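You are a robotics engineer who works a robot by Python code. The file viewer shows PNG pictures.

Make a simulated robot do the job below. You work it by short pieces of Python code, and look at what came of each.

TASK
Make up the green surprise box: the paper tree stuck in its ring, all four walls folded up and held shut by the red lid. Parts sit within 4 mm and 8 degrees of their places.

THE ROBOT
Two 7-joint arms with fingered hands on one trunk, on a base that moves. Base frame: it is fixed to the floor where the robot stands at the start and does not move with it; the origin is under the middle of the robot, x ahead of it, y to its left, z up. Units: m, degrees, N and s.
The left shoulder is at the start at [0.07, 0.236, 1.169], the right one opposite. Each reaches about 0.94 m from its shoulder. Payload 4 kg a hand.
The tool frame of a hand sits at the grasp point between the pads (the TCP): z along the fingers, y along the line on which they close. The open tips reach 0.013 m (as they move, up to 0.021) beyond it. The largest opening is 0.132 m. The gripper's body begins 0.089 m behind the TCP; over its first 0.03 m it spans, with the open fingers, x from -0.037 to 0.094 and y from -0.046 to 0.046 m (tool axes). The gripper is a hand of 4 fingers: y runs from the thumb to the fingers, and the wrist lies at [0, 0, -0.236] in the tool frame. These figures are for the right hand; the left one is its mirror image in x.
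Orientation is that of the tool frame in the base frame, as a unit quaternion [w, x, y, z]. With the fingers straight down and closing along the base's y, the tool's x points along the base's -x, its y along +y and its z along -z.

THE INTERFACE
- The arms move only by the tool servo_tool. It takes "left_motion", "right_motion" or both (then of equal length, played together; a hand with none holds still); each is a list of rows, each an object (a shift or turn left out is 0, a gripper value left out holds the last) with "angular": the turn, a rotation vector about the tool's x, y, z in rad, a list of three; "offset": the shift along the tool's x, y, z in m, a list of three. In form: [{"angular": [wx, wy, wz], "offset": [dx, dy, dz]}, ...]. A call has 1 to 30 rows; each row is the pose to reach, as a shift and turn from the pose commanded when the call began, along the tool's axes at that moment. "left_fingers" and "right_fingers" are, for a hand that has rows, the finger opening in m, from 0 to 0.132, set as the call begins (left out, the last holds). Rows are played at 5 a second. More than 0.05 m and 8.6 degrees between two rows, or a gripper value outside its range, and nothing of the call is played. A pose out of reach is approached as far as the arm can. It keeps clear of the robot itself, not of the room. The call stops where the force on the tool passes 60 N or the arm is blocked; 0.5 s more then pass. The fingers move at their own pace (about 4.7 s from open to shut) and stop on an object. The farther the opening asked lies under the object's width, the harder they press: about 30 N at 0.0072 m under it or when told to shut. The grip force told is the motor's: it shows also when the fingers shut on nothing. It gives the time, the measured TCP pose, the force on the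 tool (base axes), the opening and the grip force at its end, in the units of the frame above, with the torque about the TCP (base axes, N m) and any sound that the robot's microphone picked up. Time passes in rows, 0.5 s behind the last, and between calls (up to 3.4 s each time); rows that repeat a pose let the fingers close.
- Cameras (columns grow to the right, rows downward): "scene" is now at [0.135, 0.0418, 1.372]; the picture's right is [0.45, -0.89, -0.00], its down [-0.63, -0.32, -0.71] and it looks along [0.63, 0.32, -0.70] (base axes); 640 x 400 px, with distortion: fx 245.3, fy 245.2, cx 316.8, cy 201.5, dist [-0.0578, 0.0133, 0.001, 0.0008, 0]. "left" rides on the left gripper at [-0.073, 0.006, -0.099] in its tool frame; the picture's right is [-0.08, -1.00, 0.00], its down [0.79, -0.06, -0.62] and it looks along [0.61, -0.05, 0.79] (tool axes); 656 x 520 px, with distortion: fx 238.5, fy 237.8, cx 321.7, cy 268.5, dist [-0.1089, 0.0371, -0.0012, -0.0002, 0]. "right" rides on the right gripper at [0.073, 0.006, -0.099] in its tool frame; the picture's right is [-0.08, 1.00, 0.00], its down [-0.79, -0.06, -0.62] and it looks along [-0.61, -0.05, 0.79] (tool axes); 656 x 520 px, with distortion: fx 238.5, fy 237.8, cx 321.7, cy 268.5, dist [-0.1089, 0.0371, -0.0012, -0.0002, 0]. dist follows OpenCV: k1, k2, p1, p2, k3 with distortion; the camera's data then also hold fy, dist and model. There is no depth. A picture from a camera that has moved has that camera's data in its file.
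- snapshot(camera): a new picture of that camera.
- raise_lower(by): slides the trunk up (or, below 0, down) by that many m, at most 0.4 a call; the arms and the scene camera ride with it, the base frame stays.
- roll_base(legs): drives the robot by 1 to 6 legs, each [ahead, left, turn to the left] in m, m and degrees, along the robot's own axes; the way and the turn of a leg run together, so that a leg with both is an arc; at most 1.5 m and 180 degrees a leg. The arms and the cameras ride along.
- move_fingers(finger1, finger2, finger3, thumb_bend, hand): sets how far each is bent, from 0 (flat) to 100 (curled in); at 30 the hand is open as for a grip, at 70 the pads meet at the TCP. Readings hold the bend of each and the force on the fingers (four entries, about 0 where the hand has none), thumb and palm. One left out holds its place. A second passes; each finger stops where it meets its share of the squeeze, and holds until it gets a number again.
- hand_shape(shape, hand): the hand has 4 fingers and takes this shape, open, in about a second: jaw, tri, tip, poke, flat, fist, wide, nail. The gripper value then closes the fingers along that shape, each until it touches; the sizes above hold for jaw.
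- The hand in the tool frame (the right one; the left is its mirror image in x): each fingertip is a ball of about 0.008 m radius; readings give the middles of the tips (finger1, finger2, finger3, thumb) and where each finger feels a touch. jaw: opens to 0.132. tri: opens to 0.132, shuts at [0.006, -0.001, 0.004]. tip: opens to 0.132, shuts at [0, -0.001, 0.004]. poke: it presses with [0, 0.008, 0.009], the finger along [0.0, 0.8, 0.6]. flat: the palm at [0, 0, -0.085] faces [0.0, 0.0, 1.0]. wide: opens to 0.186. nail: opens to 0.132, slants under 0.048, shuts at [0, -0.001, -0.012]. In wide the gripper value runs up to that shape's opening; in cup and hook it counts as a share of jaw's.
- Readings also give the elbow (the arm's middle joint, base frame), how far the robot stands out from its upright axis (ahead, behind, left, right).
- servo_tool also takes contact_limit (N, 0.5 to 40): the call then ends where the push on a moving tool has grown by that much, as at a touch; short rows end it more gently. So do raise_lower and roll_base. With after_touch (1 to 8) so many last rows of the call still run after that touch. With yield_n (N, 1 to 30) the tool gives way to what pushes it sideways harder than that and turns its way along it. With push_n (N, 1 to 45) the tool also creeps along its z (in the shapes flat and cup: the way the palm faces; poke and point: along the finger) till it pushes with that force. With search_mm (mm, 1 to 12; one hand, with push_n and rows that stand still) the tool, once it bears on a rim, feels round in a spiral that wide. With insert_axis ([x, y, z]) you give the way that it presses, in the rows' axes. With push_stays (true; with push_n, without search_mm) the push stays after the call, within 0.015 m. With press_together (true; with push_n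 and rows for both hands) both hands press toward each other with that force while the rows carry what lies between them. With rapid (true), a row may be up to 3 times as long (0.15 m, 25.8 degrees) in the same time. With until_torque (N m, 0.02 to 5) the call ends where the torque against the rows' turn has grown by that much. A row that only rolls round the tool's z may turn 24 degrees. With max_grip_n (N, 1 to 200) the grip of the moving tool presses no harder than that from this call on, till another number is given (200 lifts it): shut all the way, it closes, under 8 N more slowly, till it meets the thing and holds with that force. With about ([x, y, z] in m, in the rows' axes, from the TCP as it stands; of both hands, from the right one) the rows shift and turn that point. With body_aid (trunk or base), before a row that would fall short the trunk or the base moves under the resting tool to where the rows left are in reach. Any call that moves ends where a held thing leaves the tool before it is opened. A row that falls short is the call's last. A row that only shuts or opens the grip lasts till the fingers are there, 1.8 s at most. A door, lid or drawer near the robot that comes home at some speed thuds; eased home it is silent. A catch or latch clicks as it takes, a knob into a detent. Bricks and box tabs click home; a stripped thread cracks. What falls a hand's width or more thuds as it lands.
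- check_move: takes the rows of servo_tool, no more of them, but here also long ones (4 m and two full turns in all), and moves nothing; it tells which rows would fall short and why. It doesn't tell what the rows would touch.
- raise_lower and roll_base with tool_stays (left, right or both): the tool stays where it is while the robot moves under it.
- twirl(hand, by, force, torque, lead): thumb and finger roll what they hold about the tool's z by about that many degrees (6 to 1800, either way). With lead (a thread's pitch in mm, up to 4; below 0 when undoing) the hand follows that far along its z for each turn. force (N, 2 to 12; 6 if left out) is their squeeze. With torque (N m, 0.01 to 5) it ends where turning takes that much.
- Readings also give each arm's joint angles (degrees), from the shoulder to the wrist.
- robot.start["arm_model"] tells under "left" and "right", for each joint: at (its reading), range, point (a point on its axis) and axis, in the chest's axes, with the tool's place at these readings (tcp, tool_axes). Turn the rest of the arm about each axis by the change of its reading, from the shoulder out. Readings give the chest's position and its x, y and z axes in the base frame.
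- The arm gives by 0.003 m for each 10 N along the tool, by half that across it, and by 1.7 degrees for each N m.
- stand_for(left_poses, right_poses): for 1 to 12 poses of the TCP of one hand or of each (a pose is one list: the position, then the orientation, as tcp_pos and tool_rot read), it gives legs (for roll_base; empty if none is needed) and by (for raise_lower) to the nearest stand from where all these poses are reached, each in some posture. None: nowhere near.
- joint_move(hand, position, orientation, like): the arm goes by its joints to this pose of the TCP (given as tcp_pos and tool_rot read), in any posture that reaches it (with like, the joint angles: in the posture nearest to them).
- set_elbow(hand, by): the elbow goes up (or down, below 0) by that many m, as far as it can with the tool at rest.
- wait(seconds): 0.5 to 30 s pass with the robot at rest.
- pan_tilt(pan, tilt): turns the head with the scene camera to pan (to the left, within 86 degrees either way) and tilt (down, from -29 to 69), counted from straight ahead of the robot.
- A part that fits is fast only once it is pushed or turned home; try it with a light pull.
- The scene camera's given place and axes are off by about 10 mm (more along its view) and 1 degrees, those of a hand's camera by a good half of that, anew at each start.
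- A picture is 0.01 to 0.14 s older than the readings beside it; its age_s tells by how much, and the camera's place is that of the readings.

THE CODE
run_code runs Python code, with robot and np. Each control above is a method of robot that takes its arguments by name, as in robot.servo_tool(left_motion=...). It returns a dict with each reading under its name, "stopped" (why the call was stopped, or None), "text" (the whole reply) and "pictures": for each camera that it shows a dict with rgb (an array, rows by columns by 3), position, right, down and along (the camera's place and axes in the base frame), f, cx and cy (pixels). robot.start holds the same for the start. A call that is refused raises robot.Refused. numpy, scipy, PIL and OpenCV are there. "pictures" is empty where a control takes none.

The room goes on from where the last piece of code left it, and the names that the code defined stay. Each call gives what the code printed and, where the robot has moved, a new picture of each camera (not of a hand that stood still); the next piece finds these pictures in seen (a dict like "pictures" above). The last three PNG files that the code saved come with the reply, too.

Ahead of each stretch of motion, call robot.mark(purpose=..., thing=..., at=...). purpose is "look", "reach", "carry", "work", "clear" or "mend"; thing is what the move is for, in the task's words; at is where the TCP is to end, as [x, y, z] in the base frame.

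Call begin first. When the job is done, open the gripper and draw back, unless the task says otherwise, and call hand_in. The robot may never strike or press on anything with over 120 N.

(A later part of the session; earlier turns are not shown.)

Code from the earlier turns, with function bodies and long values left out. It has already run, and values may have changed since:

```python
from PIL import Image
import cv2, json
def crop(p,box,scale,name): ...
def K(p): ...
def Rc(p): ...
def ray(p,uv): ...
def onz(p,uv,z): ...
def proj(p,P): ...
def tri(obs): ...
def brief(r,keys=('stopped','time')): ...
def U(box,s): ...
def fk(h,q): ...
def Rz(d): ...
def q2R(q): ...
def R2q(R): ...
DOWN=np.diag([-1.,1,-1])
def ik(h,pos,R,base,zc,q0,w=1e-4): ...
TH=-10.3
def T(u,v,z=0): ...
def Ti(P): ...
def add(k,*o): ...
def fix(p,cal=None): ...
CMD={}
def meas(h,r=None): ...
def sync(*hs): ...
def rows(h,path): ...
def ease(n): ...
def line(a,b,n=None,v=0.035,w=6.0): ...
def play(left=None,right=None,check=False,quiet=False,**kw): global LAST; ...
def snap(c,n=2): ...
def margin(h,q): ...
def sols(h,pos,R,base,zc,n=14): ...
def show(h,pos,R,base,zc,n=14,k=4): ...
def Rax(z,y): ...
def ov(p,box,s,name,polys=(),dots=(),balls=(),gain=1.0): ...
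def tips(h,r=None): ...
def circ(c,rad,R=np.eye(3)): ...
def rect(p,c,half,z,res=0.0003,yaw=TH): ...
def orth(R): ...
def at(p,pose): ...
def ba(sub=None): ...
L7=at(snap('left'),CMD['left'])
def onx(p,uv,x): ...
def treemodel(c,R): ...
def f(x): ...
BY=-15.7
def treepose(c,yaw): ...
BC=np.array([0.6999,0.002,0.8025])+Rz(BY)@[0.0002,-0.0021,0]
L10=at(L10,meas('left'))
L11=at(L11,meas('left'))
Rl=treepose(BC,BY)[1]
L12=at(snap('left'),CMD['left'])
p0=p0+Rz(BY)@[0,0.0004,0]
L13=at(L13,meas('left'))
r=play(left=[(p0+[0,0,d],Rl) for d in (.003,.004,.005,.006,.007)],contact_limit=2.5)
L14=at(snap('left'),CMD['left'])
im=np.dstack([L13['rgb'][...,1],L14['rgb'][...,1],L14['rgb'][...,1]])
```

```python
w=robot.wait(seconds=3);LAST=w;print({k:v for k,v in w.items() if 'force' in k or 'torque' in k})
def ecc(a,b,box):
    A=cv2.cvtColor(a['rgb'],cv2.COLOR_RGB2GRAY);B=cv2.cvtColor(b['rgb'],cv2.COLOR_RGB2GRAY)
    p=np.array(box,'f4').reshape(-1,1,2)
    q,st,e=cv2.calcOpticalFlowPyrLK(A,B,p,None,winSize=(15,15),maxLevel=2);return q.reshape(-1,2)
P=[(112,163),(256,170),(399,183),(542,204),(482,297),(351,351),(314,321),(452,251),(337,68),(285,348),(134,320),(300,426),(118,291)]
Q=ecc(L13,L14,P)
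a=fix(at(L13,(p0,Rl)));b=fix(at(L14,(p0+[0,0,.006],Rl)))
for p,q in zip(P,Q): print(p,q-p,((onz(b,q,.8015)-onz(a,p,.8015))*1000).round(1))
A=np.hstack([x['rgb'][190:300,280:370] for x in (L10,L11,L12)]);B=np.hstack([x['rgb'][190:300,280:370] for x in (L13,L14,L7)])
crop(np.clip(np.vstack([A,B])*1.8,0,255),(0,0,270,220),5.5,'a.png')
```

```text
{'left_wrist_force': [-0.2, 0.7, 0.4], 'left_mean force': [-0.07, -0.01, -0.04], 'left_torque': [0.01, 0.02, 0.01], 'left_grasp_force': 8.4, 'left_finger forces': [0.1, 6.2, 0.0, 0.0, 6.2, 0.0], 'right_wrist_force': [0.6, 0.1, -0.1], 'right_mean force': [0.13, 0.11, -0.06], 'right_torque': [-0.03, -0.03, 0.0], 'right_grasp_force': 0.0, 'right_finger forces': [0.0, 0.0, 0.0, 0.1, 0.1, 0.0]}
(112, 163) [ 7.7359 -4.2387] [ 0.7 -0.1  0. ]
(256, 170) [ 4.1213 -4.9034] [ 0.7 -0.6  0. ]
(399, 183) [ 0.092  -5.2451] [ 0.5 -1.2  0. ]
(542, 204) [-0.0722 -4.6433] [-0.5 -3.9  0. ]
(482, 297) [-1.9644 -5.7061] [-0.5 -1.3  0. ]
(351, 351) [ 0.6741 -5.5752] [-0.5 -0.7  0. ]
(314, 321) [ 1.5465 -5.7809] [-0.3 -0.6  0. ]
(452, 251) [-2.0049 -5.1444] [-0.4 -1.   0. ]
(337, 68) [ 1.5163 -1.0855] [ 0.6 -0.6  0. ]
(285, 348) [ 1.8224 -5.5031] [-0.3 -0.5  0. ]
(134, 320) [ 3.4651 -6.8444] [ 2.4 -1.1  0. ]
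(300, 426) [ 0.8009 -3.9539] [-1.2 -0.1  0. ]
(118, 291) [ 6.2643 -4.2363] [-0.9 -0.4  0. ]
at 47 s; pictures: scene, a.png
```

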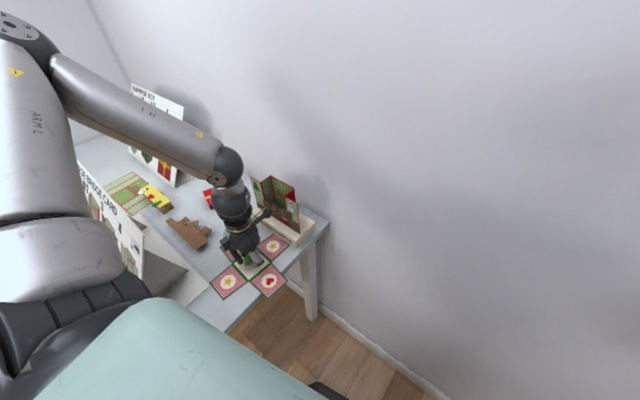

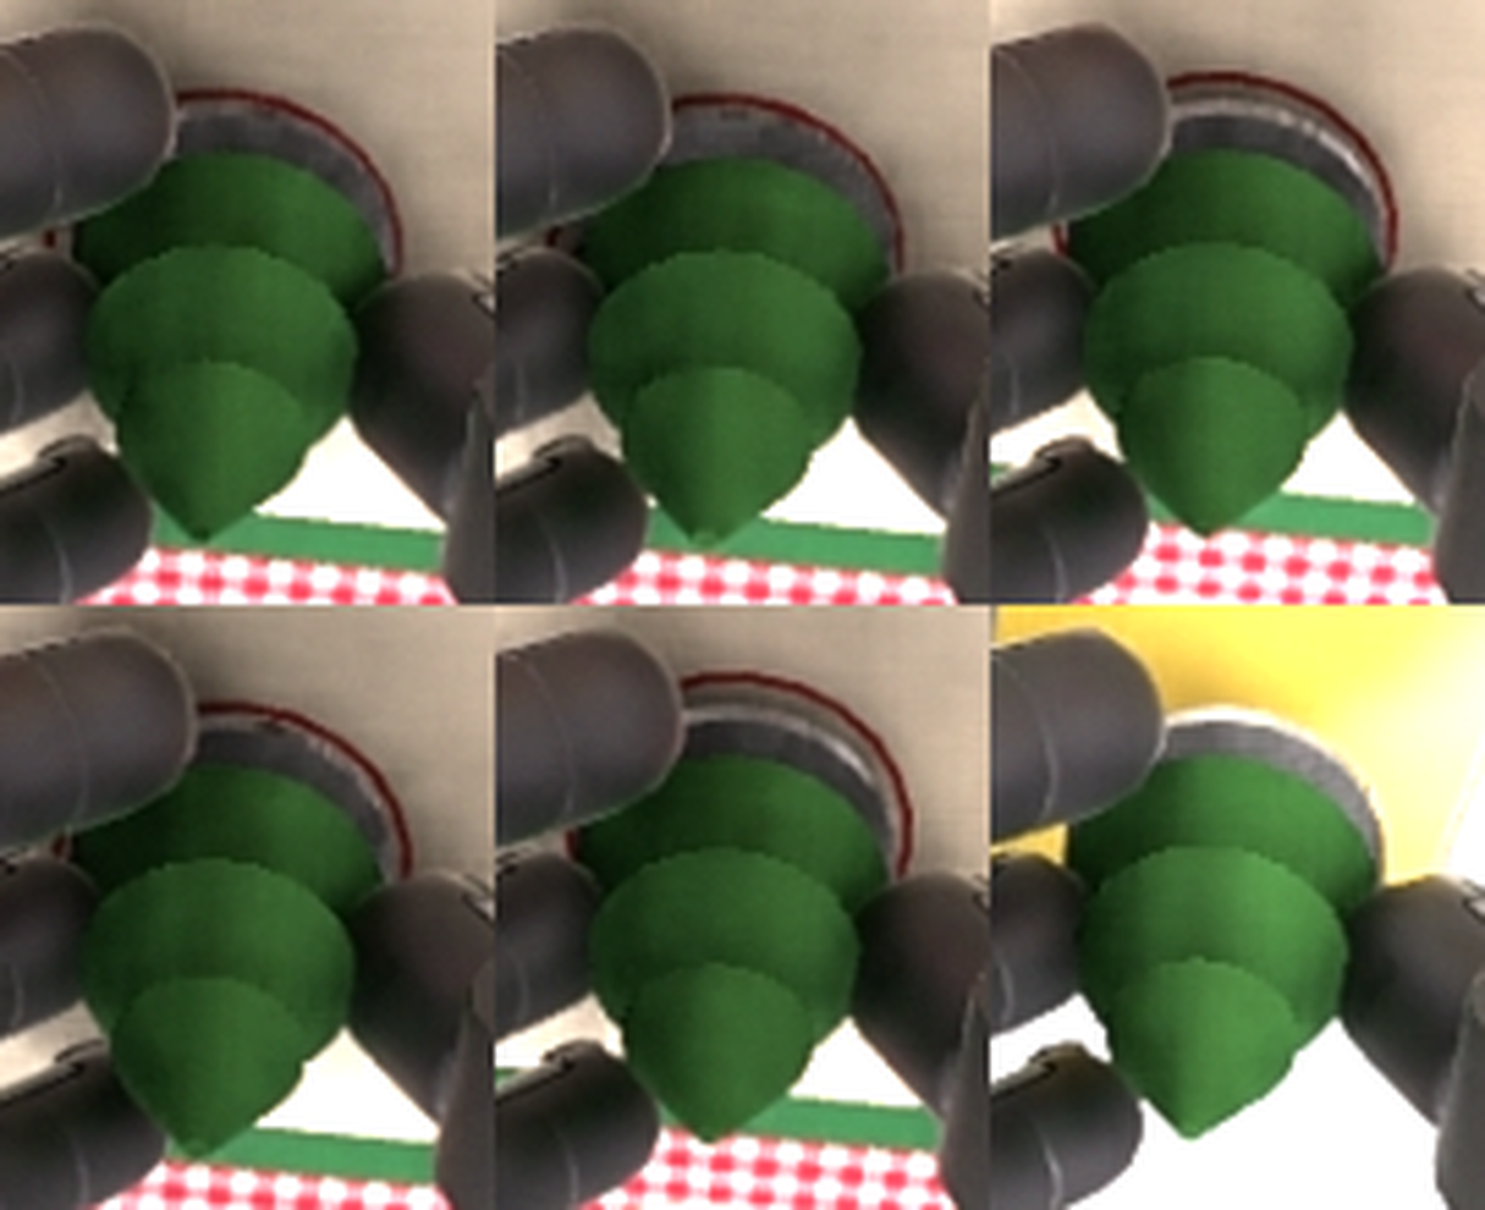

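```python
robot.mark(purpose='work',thing='paper tree',at=p0.round(4).tolist())
p0=p0+Rz(BY)@[0,-0.0005,0]
r=play(left=[(p0+[0,0,d],Rl) for d in (.014,.024,.028,.022,.013,.007,.004,.003)],left_fingers=0.018,max_grip_n=5,quiet=True)
print(r['left_tcp_pos'],r['left_wrist_force'],r['left_finger forces'])
log=[]
def hold(d,n=4):
    r=play(left=[(p0+[0,0,d],Rl)]*n,quiet=True);print(round(d*1000,2),r['time'],r['left_tcp_pos'],r.get('left_mean force'),r['left_finger forces'],[l for l in r['text'].split('\n') if 'sound' in l or 'heard' in l]);return r
d=.003
for i in range(4):
    r=hold(d);fz=r['left_mean force'][2]
    if fz>2.4: break
    d-=min(.001,(3.2-fz)/3000)
r=hold(d,25)
L15=snap('left');L15=at(L15,meas('left'))
Image.fromarray(np.clip(rect(L15,BC,.07,BC[2],res=.00014,yaw=BY)*1.4,0,255).astype('uint8')).save('b.png')
```

```text
[0.7, -0.0018, 0.8237] [-0.1, 0.2, 0.6] [0.1, 2.7, 0.0, 0.0, 2.6, 0.0]
3.0 50.3 [0.6996, -0.0017, 0.8234] [0.26, -0.21, 0.49] [0.1, 3.2, 0.0, 0.1, 3.2, 0.1] []
2.1 51.6 [0.6996, -0.0021, 0.8233] [-0.55, 0.44, 1.32] [0.0, 3.3, 0.0, 0.0, 2.4, 0.1] []
1.47 52.7 [0.6984, -0.0022, 0.8226] [-0.44, 0.65, 4.1] [0.0, 3.8, 0.1, 0.1, 2.5, 0.0] []
1.47 58.2 [0.6984, -0.0023, 0.8224] [-0.3, 0.72, 3.34] [0.0, 4.5, 0.0, 0.1, 3.3, 0.0] []
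at 58 s; pictures: scene, left, b.png
```

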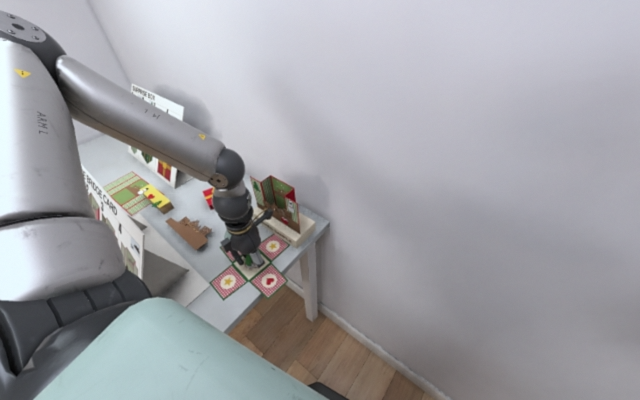

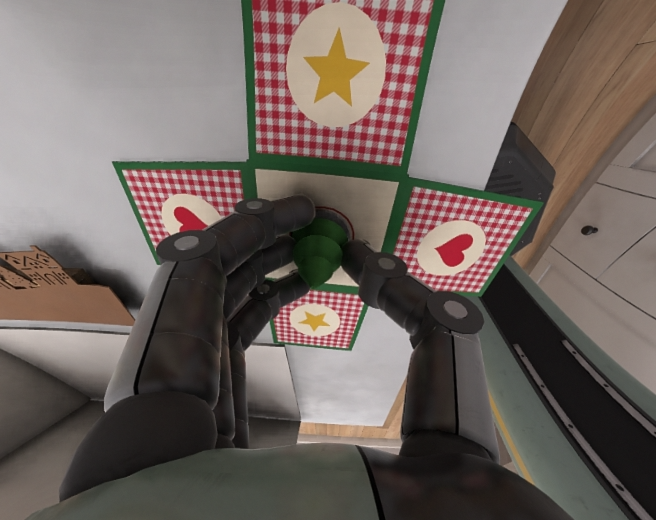

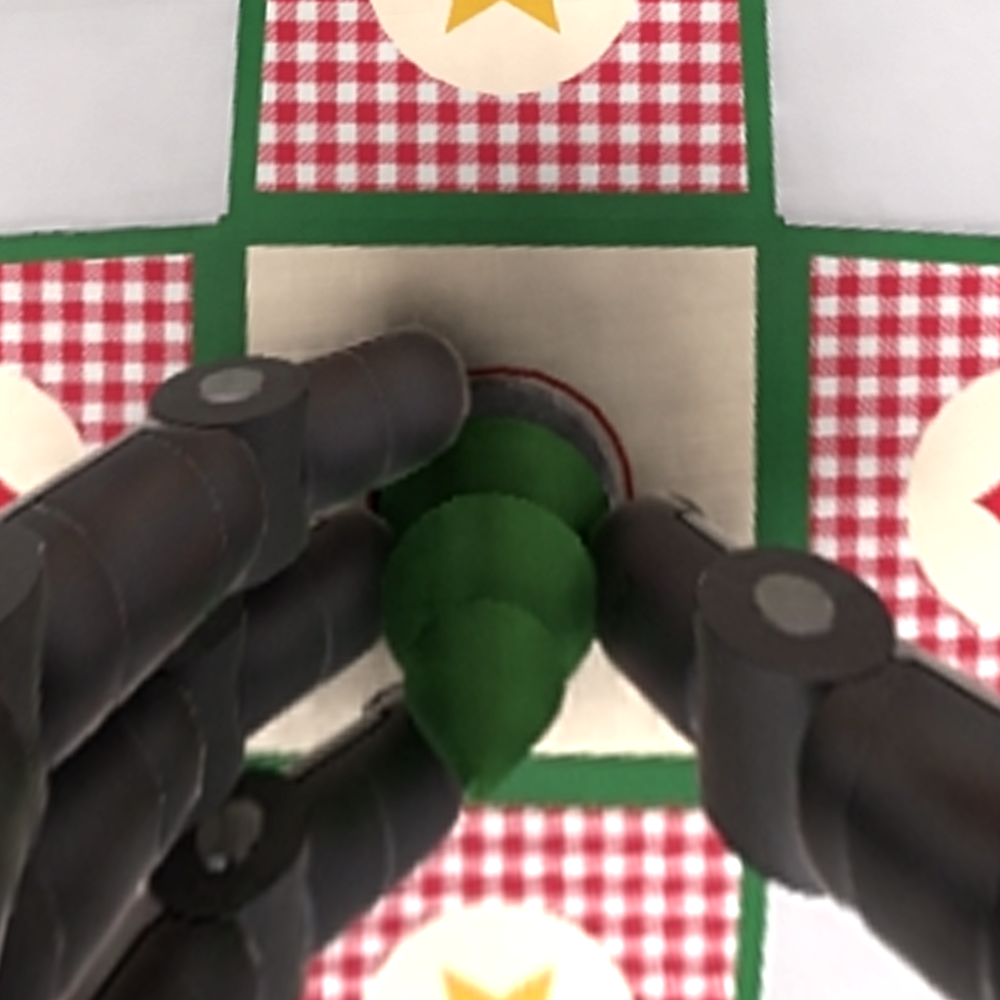

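```python
for d in (.0025,.0030,.0034,.0038,.0043):
    r=hold(d,4);fz=r['left_mean force'][2]
    if fz<-0.55: break
L16=at(snap('left'),CMD['left'])
Q=ecc(L15,L16,P+[(335,211),(322,238)])
print((Q-np.array(P+[(335,211),(322,238)])).round(2))
```

```text
2.5 59.3 [0.6984, -0.0019, 0.8231] [-0.51, 0.01, 1.38] [0.0, 2.8, 0.0, 0.0, 2.7, 0.0] []
3.0 60.2 [0.7, -0.0009, 0.8224] [-0.72, 1.06, 0.08] [0.1, 3.0, 0.0, 0.1, 2.6, 0.0] []
3.4 61.1 [0.7002, -0.0011, 0.8225] [0.43, -0.19, 0.39] [0.0, 2.7, 0.0, 0.1, 2.3, 0.1] []
3.8 62.0 [0.7002, -0.0011, 0.8225] [0.01, 0.36, 0.68] [0.0, 3.0, 0.0, 0.0, 2.6, 0.0] []
4.3 62.9 [0.7011, -0.0008, 0.8237] [-0.2, -0.11, -0.01] [0.0, 2.9, 0.0, 0.0, 2.7, 0.0] []
[[  3.92   0.6 ]
 [  2.32   0.3 ]
 [  0.42   0.03]
 [ -1.08  -0.38]
 [ -0.65  -1.13]
 [  0.6   -1.31]
 [  1.07  -1.22]
 [ 55.05 -49.04]
 [ -8.87   7.7 ]
 [  1.01  -1.21]
 [  1.27  -1.73]
 [  0.43  -0.99]
 [  3.78   0.61]
 [  1.41  -0.06]
 [ -0.64  -0.96]]
at 63 s; pictures: scene
```

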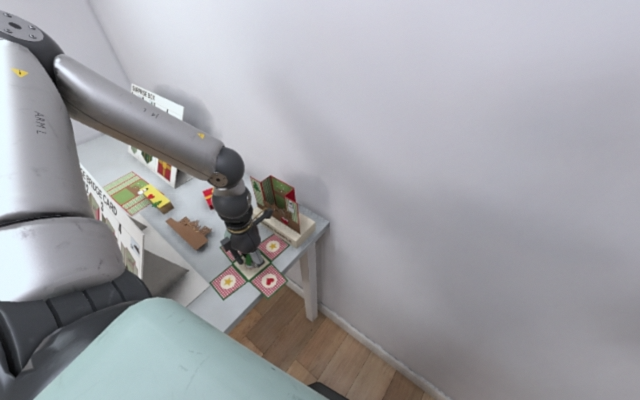

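```python
r=play(left=[(p0+[0,0,d],Rl) for d in np.linspace(.0046,.0073,9)],contact_limit=0.9)
L17=at(snap('left'),CMD['left'])
PP=np.array(Q);Q2=ecc(L16,L17,PP)
print(np.c_[PP,(Q2-PP)].round(2))
A=np.hstack([x['rgb'][190:300,280:370] for x in (L15,L16,L17)])
crop(np.clip(A*1.8,0,255),(0,0,270,110),5.5,'a.png')
```

```text
{'stopped': None, 'time': 64.9}
left [0.6993, -0.003, 0.8259] [-0.004, 0.137, 0.99, 0.03] F [0.1, 0.3, -0.9] open 0.0188 grip 3.4 ff [0.0, 2.9, 0.0, 0.1, 2.6, 0.0]
right [0.6984, -0.722, 1.1433] [-0.001, -0.002, 1.0, 0.0] F [0.3, 0.1, -0.3] open 0.132 grip 0.0 ff [0.0, 0.0, 0.0, 0.0, 0.1, 0.0]
base [0.3471, -0.3613, 0.4] chest [0.3497, -0.359, 1.1881] head [26.9, 44.6] out [0.455, 0.288, 0.59, 0.558]
[[115.92 163.6    2.04  -3.09]
 [258.32 170.3    0.35  -3.08]
 [399.42 183.03  -2.19  -3.33]
 [540.92 203.62 -10.69  25.88]
 [481.35 295.87  -2.38  -3.86]
 [351.6  349.69  -0.7   -3.23]
 [315.07 319.78  -0.45  -3.48]
 [507.05 201.96  -3.46  -3.41]
 [328.13  75.7   -1.35  -1.59]
 [286.01 346.79  -0.09  -3.31]
 [135.27 318.27   1.49  -2.81]
 [300.43 425.01   0.11  -2.49]
 [121.78 291.61  -0.62  -6.18]
 [336.41 210.94  -0.5   -3.17]
 [321.36 237.04   1.09   0.34]]
at 65 s; pictures: scene, a.png
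```

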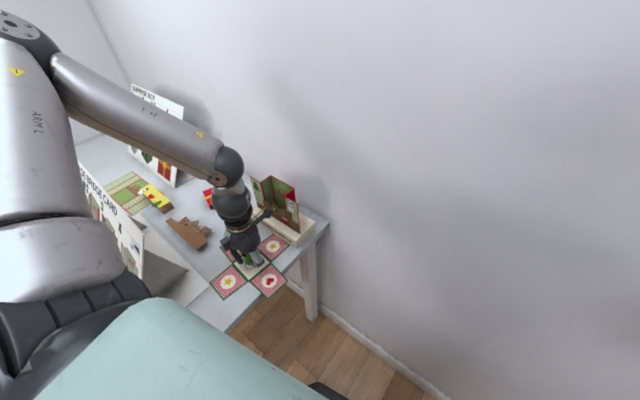

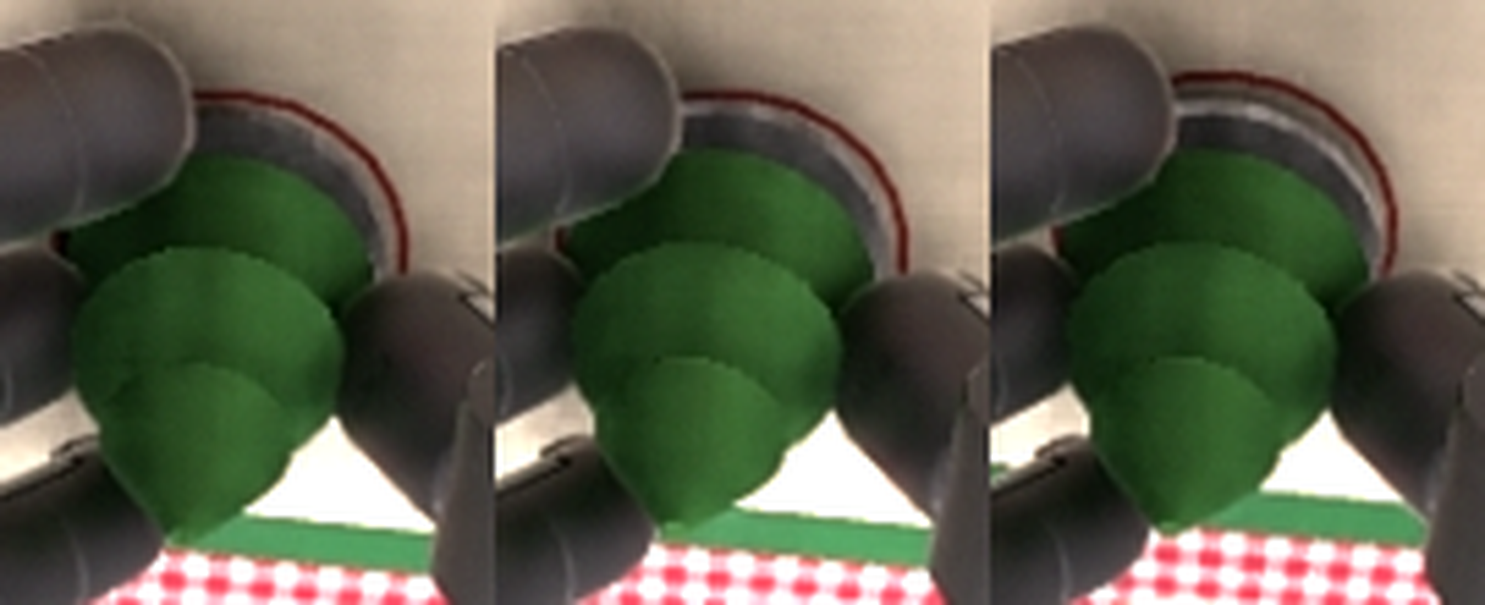

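```python
robot.mark(purpose='work',thing='paper tree',at=p0.round(4).tolist())
p0=p0+Rz(BY)@[0,-0.0012,0]
r=play(left=[(p0+[0,0,d],Rl) for d in (.005,.003)],quiet=True)
r=play(left=[CMD['left']]*12,push_n=11)
L18=snap('left');L18=at(L18,meas('left'))
CMD['left']=(p0+[0,0,-.002],Rl)
robot.mark(purpose='clear',thing='paper tree',at=(p0+[0,0,.003]).round(4).tolist())
r=play(left=[(p0+[0,0,d],Rl) for d in (.001,.0015)],quiet=True);print(r['left_wrist_force'])
r=play(left=[(p0+[0,0,.002],Rl)]*8,left_fingers=0.046)
L19=snap('left');L19=at(L19,meas('left'))
Image.fromarray(np.clip(rect(L18,BC,.07,BC[2],res=.00014,yaw=BY)*1.4,0,255).astype('uint8')).save('a.png')
Image.fromarray(np.clip(rect(L19,BC,.07,BC[2],res=.00014,yaw=BY)*1.4,0,255).astype('uint8')).save('b.png')
```

```text
{'stopped': None, 'time': 68.4}
left [0.6992, -0.0036, 0.8188] [-0.003, 0.135, 0.99, 0.031] F [-1.3, -1.0, 9.7] open 0.0192 grip 5.0 ff [0.1, 6.3, 0.0, 0.0, 7.1, 0.0]
right [0.6978, -0.7231, 1.1425] [-0.001, -0.002, 1.0, 0.0] F [0.8, 0.9, -0.6] open 0.132 grip 0.1 ff [0.1, 0.0, 0.0, 0.1, 0.0, 0.0]
base [0.3471, -0.3613, 0.4] chest [0.3481, -0.3607, 1.1865] head [26.9, 44.6] out [0.455, 0.288, 0.588, 0.559]
left_mean force: [0.16, -0.23, 9.31]
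right_mean force: [0.03, 0.0, 0.06]
[0.1, -0.1, 3.5]
{'stopped': None, 'time': 71.9}
left [0.6994, -0.0025, 0.821] [-0.005, 0.135, 0.99, 0.031] F [-0.6, -0.5, 0.0] open 0.0465 grip 0.1 ff [0.0, 0.1, 0.1, 0.0, 0.2, 0.0]
right [0.6986, -0.7219, 1.1424] [-0.001, -0.002, 1.0, 0.0] F [0.2, 0.8, 0.5] open 0.132 grip 0.1 ff [0.1, 0.0, 0.0, 0.0, 0.1, 0.1]
base [0.3471, -0.3613, 0.4] chest [0.3494, -0.359, 1.1879] head [26.9, 44.6] out [0.455, 0.288, 0.589, 0.558]
left_mean force: [0.03, 0.08, 0.1]
right_mean force: [0.17, 0.11, -0.05]
at 72 s; pictures: scene, left, a.png, b.png
```

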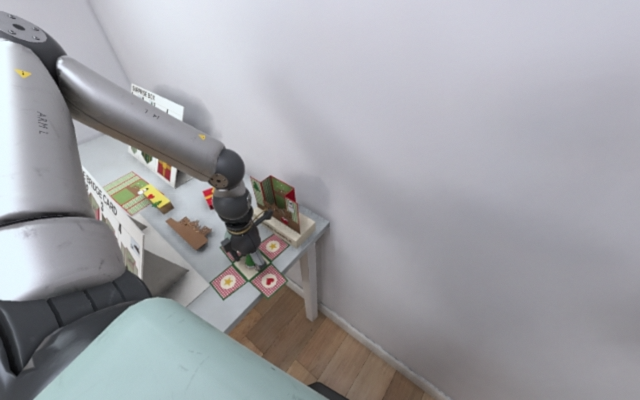

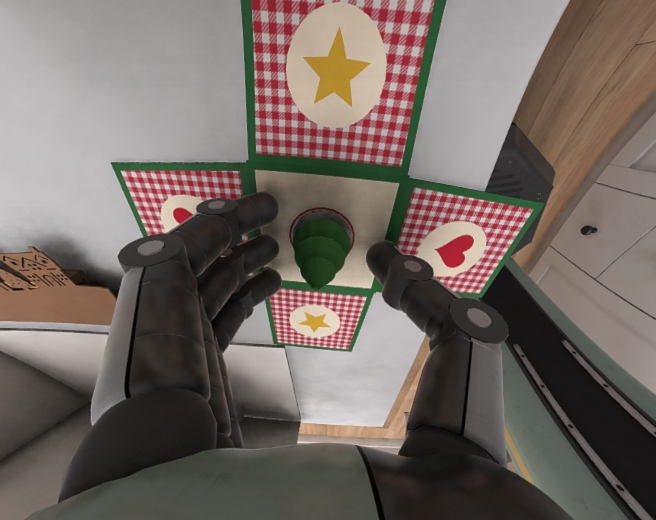

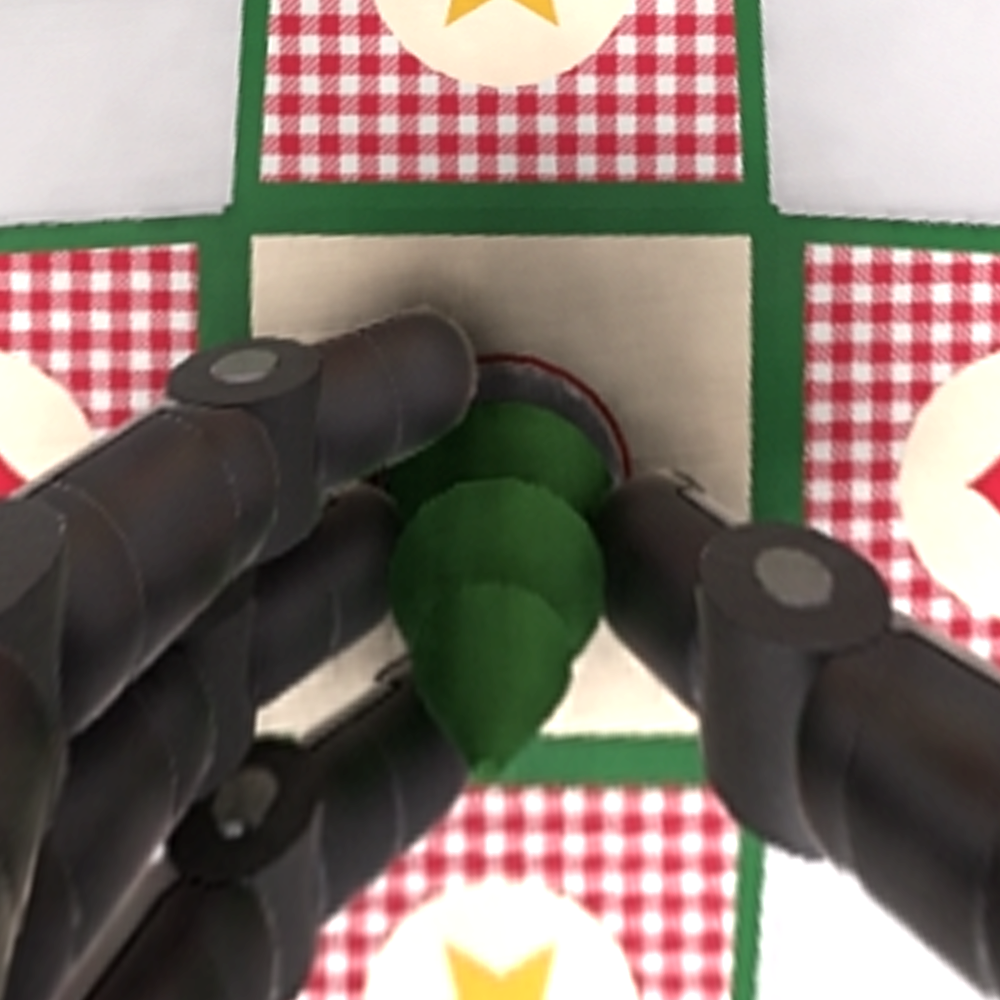

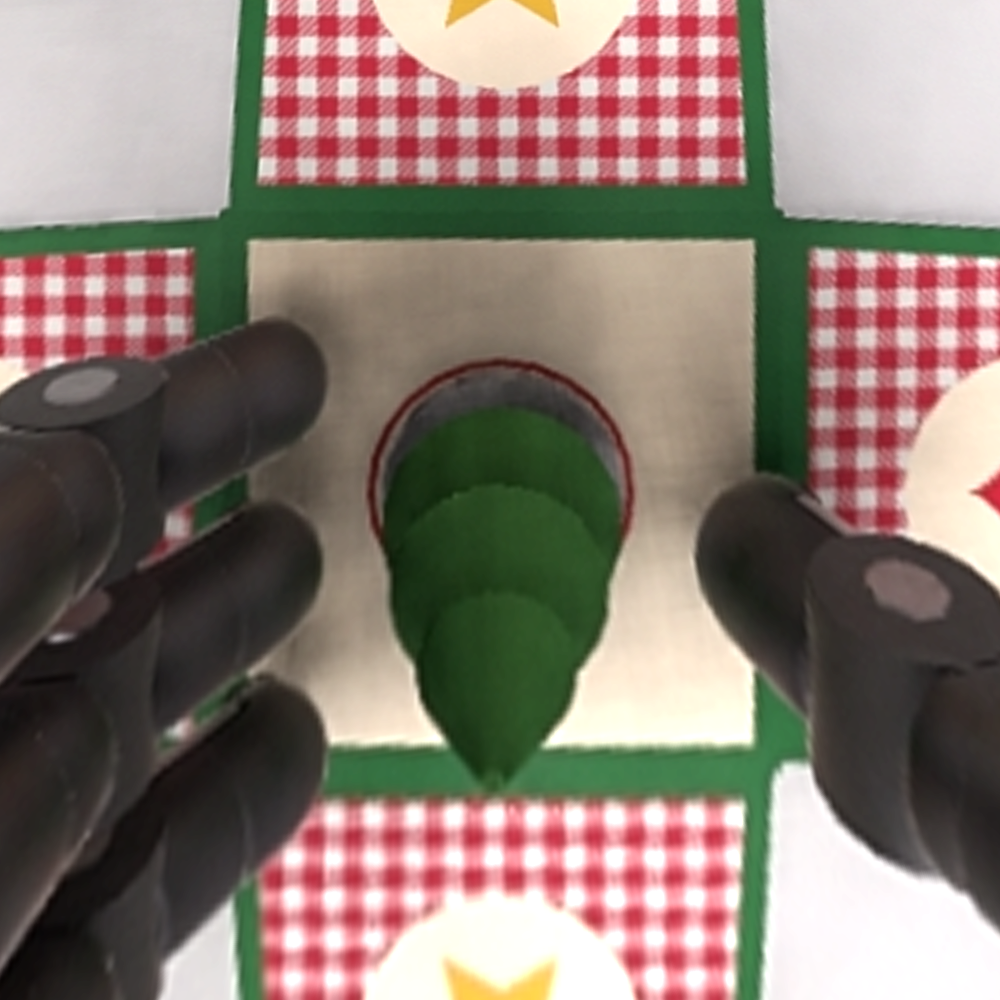

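```python
RB=Rz(BY)@DOWN
pc=np.array([0.6998,-0.0016,0.8175])
ex=Rz(BY)@[1,0,0];ey=Rz(BY)@[0,1,0]
robot.mark(purpose='work',thing='green surprise box',at=(pc-0.012*ex-[0,0,.003]).round(4).tolist())
r=play(left=line(CMD['left'],(pc,RB),n=3),quiet=True);print(r['left_wrist_force'],r['left_finger forces'])
r=play(left=[(pc,RB)]*4,push_n=3)
print(r.get('left_touch'))
L20=snap('left');L20=at(L20,meas('left'))
z=meas('left')[0][2];pc[2]=z;CMD['left']=(pc.copy(),RB)
r=play(left=[(pc-0.012*s*ex,RB) for s in ease(7)],push_n=3)
L21=snap('left');L21=at(L21,meas('left'));S21=snap('scene',4)
Image.fromarray(np.clip(rect(L20,BC,.13,BC[2],res=.00026,yaw=BY)*1.3,0,255).astype('uint8')).save('a.png')
Image.fromarray(np.clip(rect(L21,BC,.13,BC[2],res=.00026,yaw=BY)*1.3,0,255).astype('uint8')).save('b.png')
crop(S21,(190,195,330,315),8,'c.png')
```

```text
[-0.4, -0.1, 0.7] [0.0, 0.0, 0.0, 0.0, 0.1, 0.1]
{'stopped': None, 'time': 73.9}
left [0.7, -0.0009, 0.8145] [0.0, 0.135, 0.991, 0.001] F [-1.0, 1.2, 2.2] open 0.0464 grip 0.0 ff [0.6, 1.4, 0.4, 0.0, 0.0, 0.1]
right [0.6986, -0.7218, 1.1423] [-0.001, -0.002, 1.0, 0.0] F [0.7, 0.2, -0.7] open 0.132 grip 0.2 ff [0.0, 0.0, 0.0, 0.0, 0.1, 0.0]
base [0.3471, -0.3613, 0.4] chest [0.3492, -0.359, 1.1879] head [26.9, 44.6] out [0.456, 0.288, 0.604, 0.558]
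left_mean force: [0.17, 0.39, 2.41]
right_mean force: [-0.21, -0.05, -0.23]
[[-0.0226, 0.031, 0.0155], [0.0004, 0.0307, 0.0148], [0.0237, 0.0313, 0.0149], None]
{'stopped': None, 'time': 75.7}
left [0.6891, 0.0011, 0.8146] [0.001, 0.136, 0.991, 0.002] F [1.3, -0.6, 3.5] open 0.0464 grip 0.0 ff [3.3, 0.1, 0.0, 0.1, 0.1, 0.1]
right [0.6985, -0.722, 1.1423] [-0.001, -0.002, 1.0, 0.0] F [-0.2, -0.6, 0.8] open 0.132 grip 0.0 ff [0.0, 0.0, 0.0, 0.0, 0.0, 0.0]
base [0.3471, -0.3613, 0.4] chest [0.3492, -0.3592, 1.1879] head [26.9, 44.6] out [0.445, 0.288, 0.61, 0.558]
at 76 s; pictures: scene, left, a.png, b.png, c.png
```

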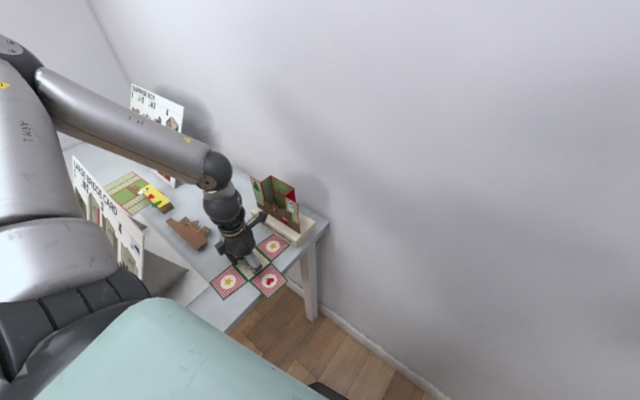

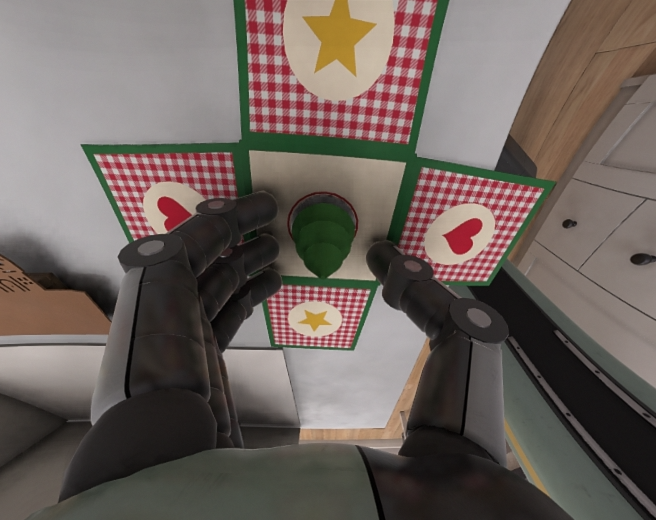

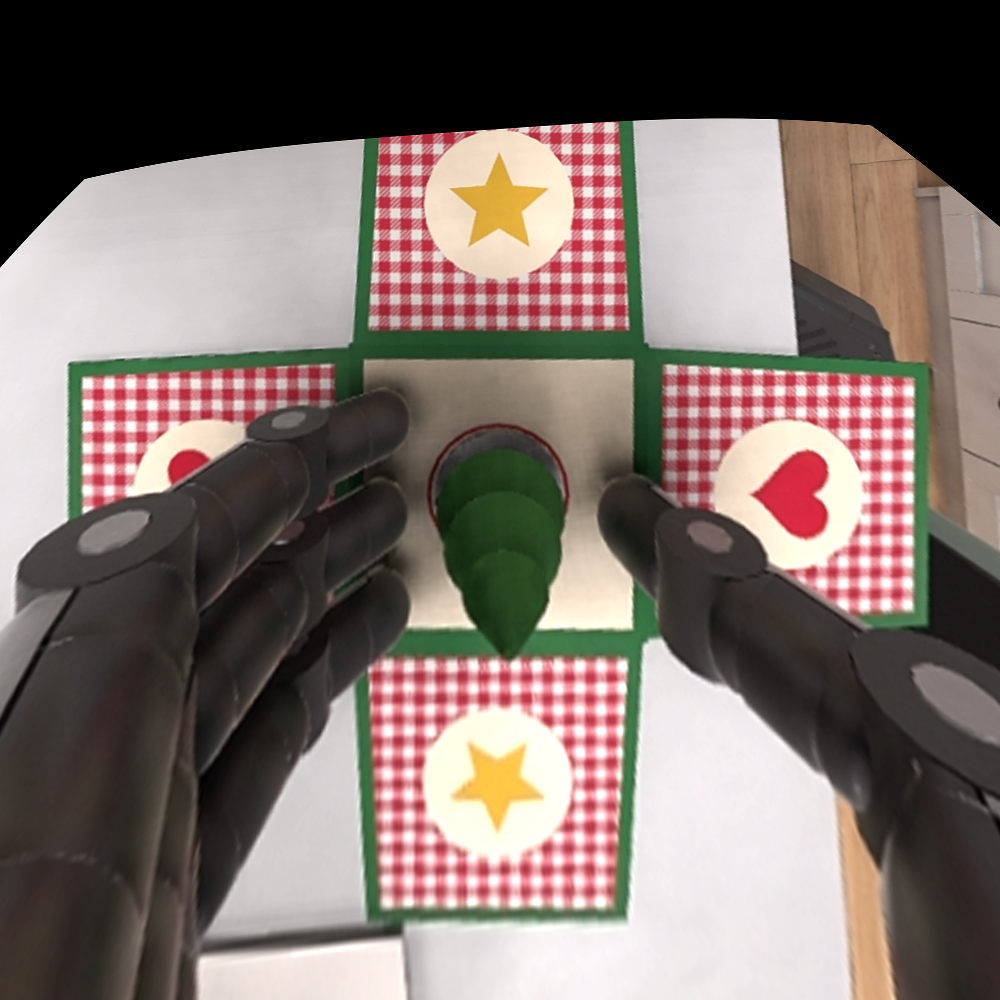

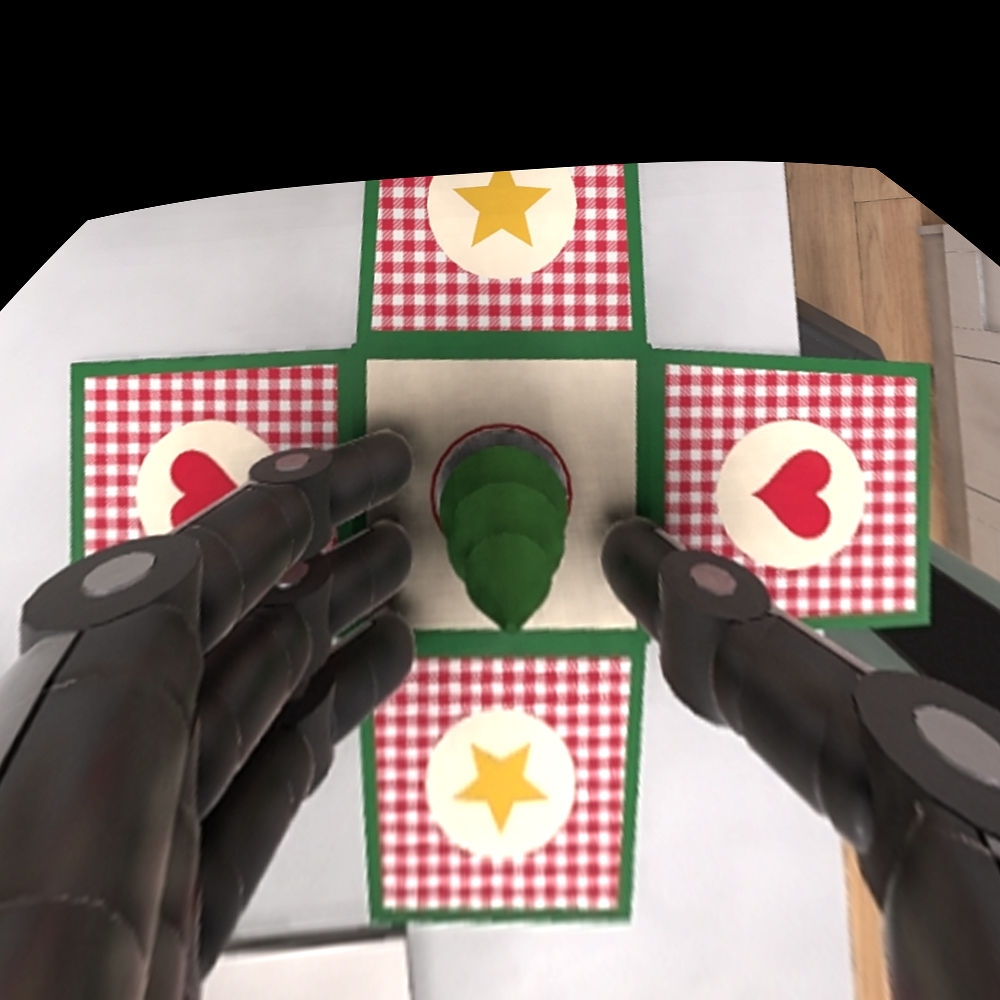

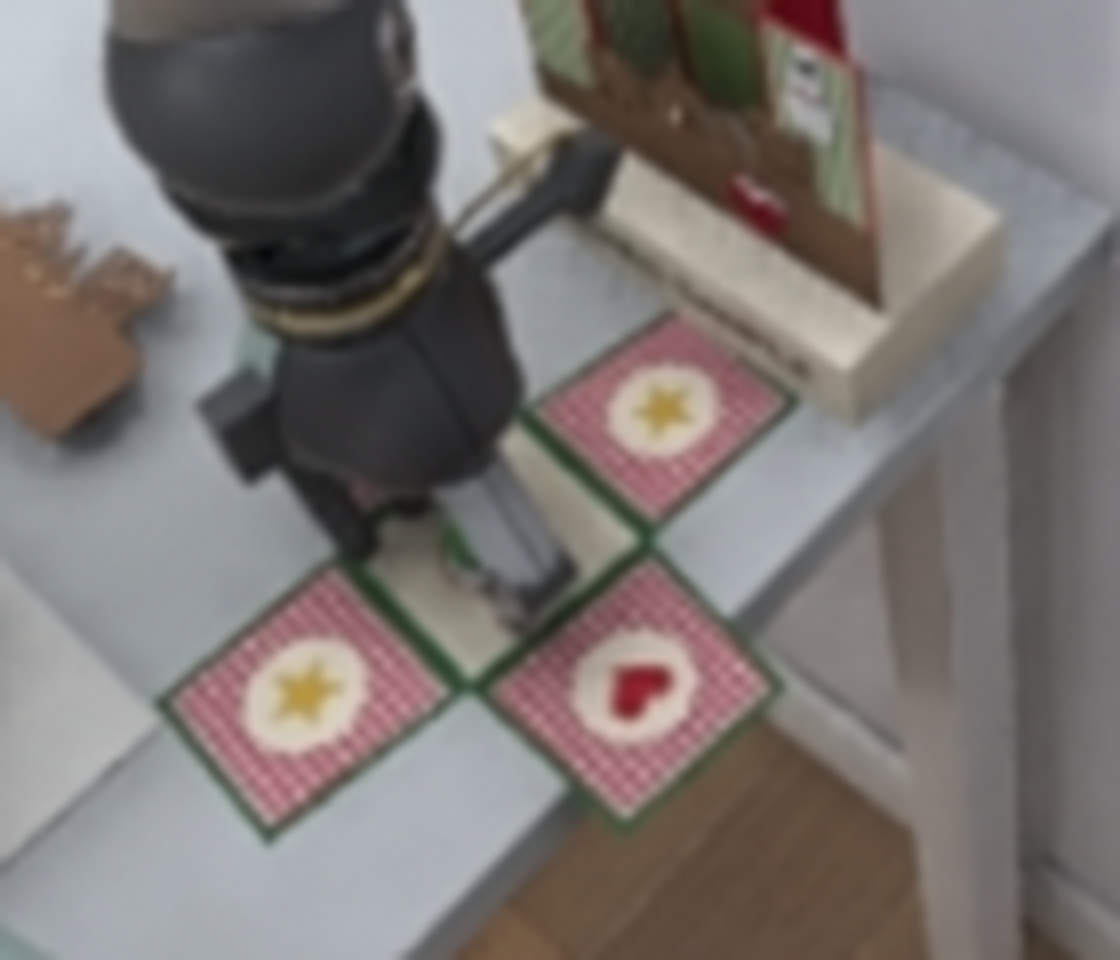

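```python
pc=CMD['left'][0].copy()
robot.mark(purpose='work',thing='green surprise box',at=(pc-0.005*ey).round(4).tolist())
r=play(left=[(pc,RB)]*3+[(pc-0.0055*s*ey,RB) for s in np.linspace(.2,1,5)],push_n=10)
print(r.get('left_touch'),r['left_torque'])
L22=snap('left');L22=at(L22,meas('left'))
Image.fromarray(np.clip(rect(L22,BC,.13,BC[2],res=.00026,yaw=BY)*1.3,0,255).astype('uint8')).save('b.png')
PP=np.array([(84,146),(250,150),(406,162),(315,320),(354,349),(283,348),(298,425),(110,333)],float)
Q2=ecc(L21,L22,PP);print(np.c_[PP,(Q2-PP)].round(2))
```

```text
{'stopped': None, 'time': 77.8}
left [0.6886, -0.0014, 0.8158] [0.0, 0.134, 0.991, 0.003] F [2.4, 4.4, 10.9] open 0.045 grip 0.1 ff [0.0, 0.1, 5.3, 0.0, 5.2, 0.0]
right [0.6984, -0.7218, 1.1425] [-0.001, -0.002, 1.0, 0.0] F [-0.3, -0.1, -0.5] open 0.132 grip 0.1 ff [0.0, 0.0, 0.0, 0.1, 0.0, 0.0]
base [0.3471, -0.3613, 0.4] chest [0.3488, -0.359, 1.1879] head [26.9, 44.6] out [0.444, 0.288, 0.608, 0.558]
[None, None, [0.0236, 0.0327, 0.0146], [0.0008, -0.0353, 0.0142]] [0.07, 0.05, -0.05]
[[ 84.   146.    -6.44  -1.45]
 [250.   150.    -6.15  -0.76]
 [406.   162.    -5.61  -1.08]
 [315.   320.    -3.79  -0.46]
 [354.   349.    -3.41  -0.36]
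 [283.   348.    -3.57  -0.59]
 [298.   425.    -2.33  -0.86]
 [110.   333.    -1.41  -0.71]]
at 78 s; pictures: scene, left, b.png
```

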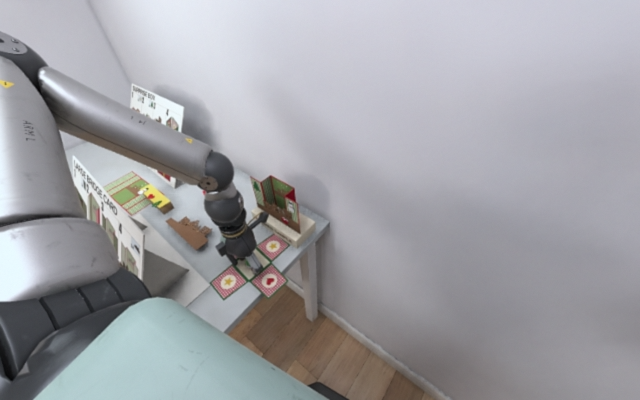

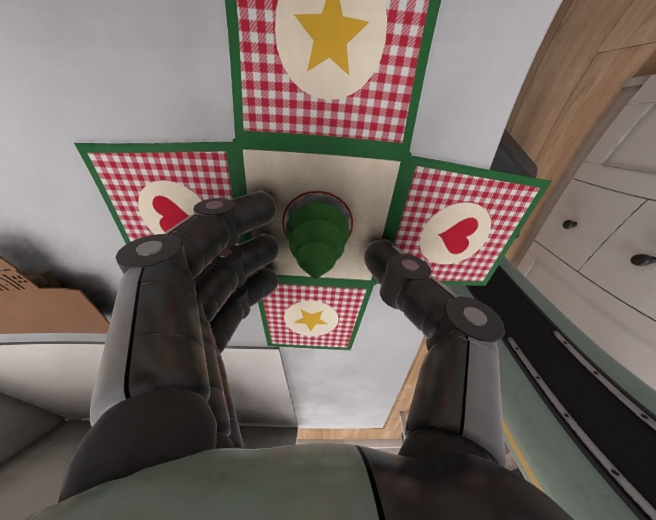

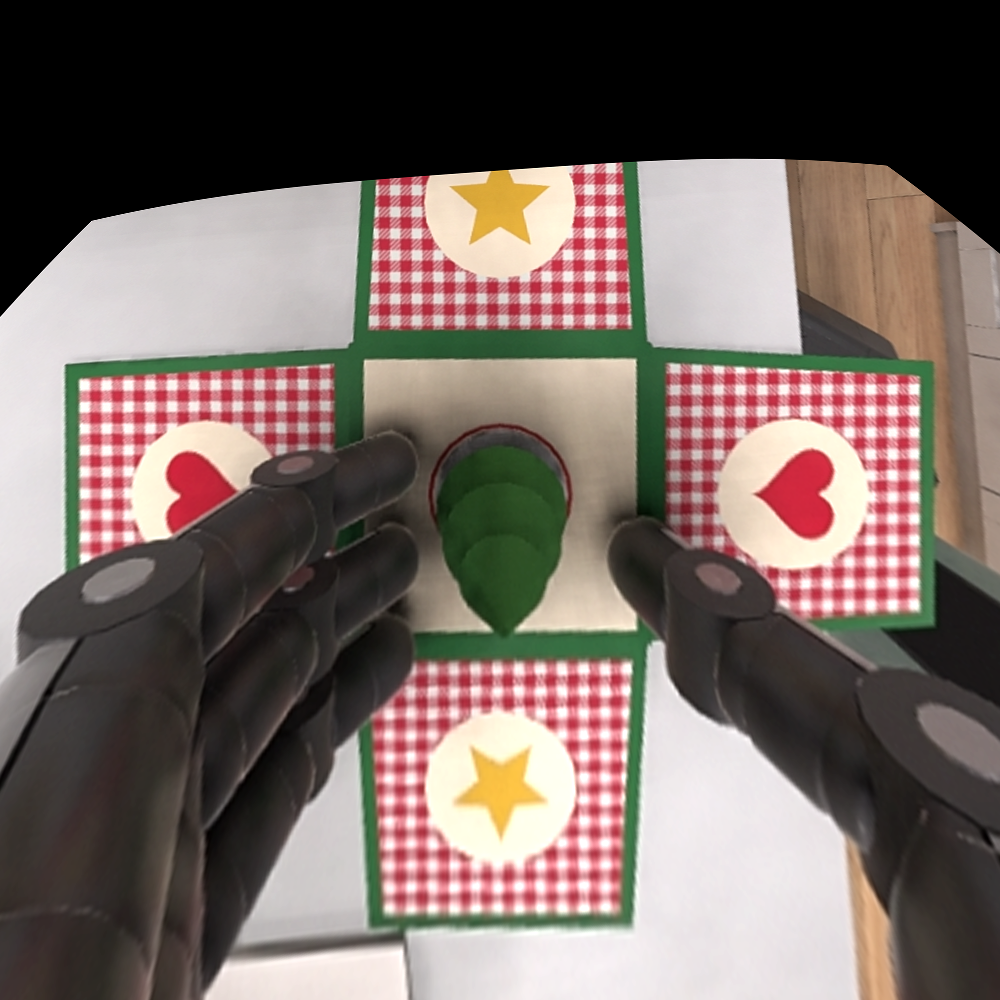

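```python
BC=np.array([0.6998,-0.0005,0.8008])
RR=Rax(ey,[0,0,1])
pr=BC-0.16*ey
bs=[0.3475,-0.359,0.25];ZC=1.1878
show('right',pr,RR,bs,ZC,n=16,k=6)
q0=np.array(LAST['right_joint angles'])
q,e,P=ik('right',pr,RR,bs,ZC,[45,15,-95,95,0,0,45]);print(q.round(0),e)
for s in np.linspace(0,1,11):
    p,R,P=fk('right',q0+(q-q0)*s);o=np.array([bs[0],bs[1],ZC]);print(round(s,1),Ti(p+o).round(3),(R[:,2]@Rz(TH)).round(2),Ti(P[5]+o).round(2),Ti(P[3]+o).round(2))
sync('right')
play(right=line(CMD['right'],(pr,RR),n=22),check=True);
```

```text
[-12.  12. -41. 105. -32.   2.  -1.] elbow(t) [ 0.1  -0.62  0.85] m 35
   [ -3.  20. -56. 106. -16.   5.   8.] elbow(t) [ 0.16 -0.66  0.85] m 38
   [ -0.  22. -60. 106. -12.   6.  10.] elbow(t) [ 0.18 -0.66  0.86] m 38
   [-22.  -4. -22. 102. -54.  -5. -12.] elbow(t) [ 0.04 -0.55  0.86] m 19
   [  3.  23. -64. 106.  -8.   6.  12.] elbow(t) [ 0.19 -0.67  0.86] m 38
   [  5.  24. -68. 106.  -5.   6.  14.] elbow(t) [ 0.21 -0.67  0.86] m 38
[ 29.  27. -99. 105.  23.   4.  28.] 3.253417789424004e-08
0.0 [ 0.439 -0.641  1.144] [ 0. -0. -1.] [ 0.44 -0.64  1.38] [ 0.18 -0.8   1.44]
0.1 [ 0.47  -0.639  1.092] [ 0.01  0.24 -0.97] [ 0.47 -0.7   1.32] [ 0.19 -0.85  1.39]
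0.2 [ 0.496 -0.621  1.037] [ 0.04  0.47 -0.88] [ 0.49 -0.73  1.25] [ 0.2  -0.88  1.33]
0.3 [ 0.516 -0.588  0.981] [ 0.06  0.65 -0.76] [ 0.5  -0.74  1.16] [ 0.22 -0.9   1.26]
0.4 [ 0.528 -0.539  0.927] [ 0.09  0.79 -0.61] [ 0.51 -0.73  1.07] [ 0.23 -0.9   1.19]
0.5 [ 0.528 -0.475  0.878] [ 0.12  0.88 -0.46] [ 0.5  -0.68  0.99] [ 0.25 -0.89  1.12]
0.6 [ 0.514 -0.4    0.838] [ 0.14  0.94 -0.32] [ 0.48 -0.62  0.91] [ 0.27 -0.87  1.06]
0.7 [ 0.485 -0.317  0.81 ] [ 0.16  0.97 -0.21] [ 0.45 -0.55  0.86] [ 0.28 -0.83  1.01]
0.8 [ 0.438 -0.233  0.795] [ 0.15  0.98 -0.12] [ 0.4  -0.46  0.82] [ 0.3  -0.78  0.96]
0.9 [ 0.376 -0.155  0.792] [ 0.13  0.99 -0.05] [ 0.34 -0.39  0.8 ] [ 0.31 -0.72  0.93]
1.0 [ 0.302 -0.089  0.801] [0.1 1.  0. ] [ 0.28 -0.32  0.8 ] [ 0.31 -0.66  0.9 ]
check: right hand would fall short: row 7, 8, 9, 10, 11, 12, 13, 14, 15, 16, 17, 18, 19, 20, 21, 22 (row 7: joint 4 at its end (1 is at the shoulder); short by 0.003 m and 0.0 degrees; another posture of the arm reaches the last pose; with body_aid the robot looks for a place from which the rows are in reach)
right fingertips at the last pose, as now bent (base frame): [[0.635, -0.144, 0.875], [0.657, -0.15, 0.875], [0.679, -0.156, 0.875], [0.657, -0.151, 0.726]]
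at 78 s; pictures: scene
```

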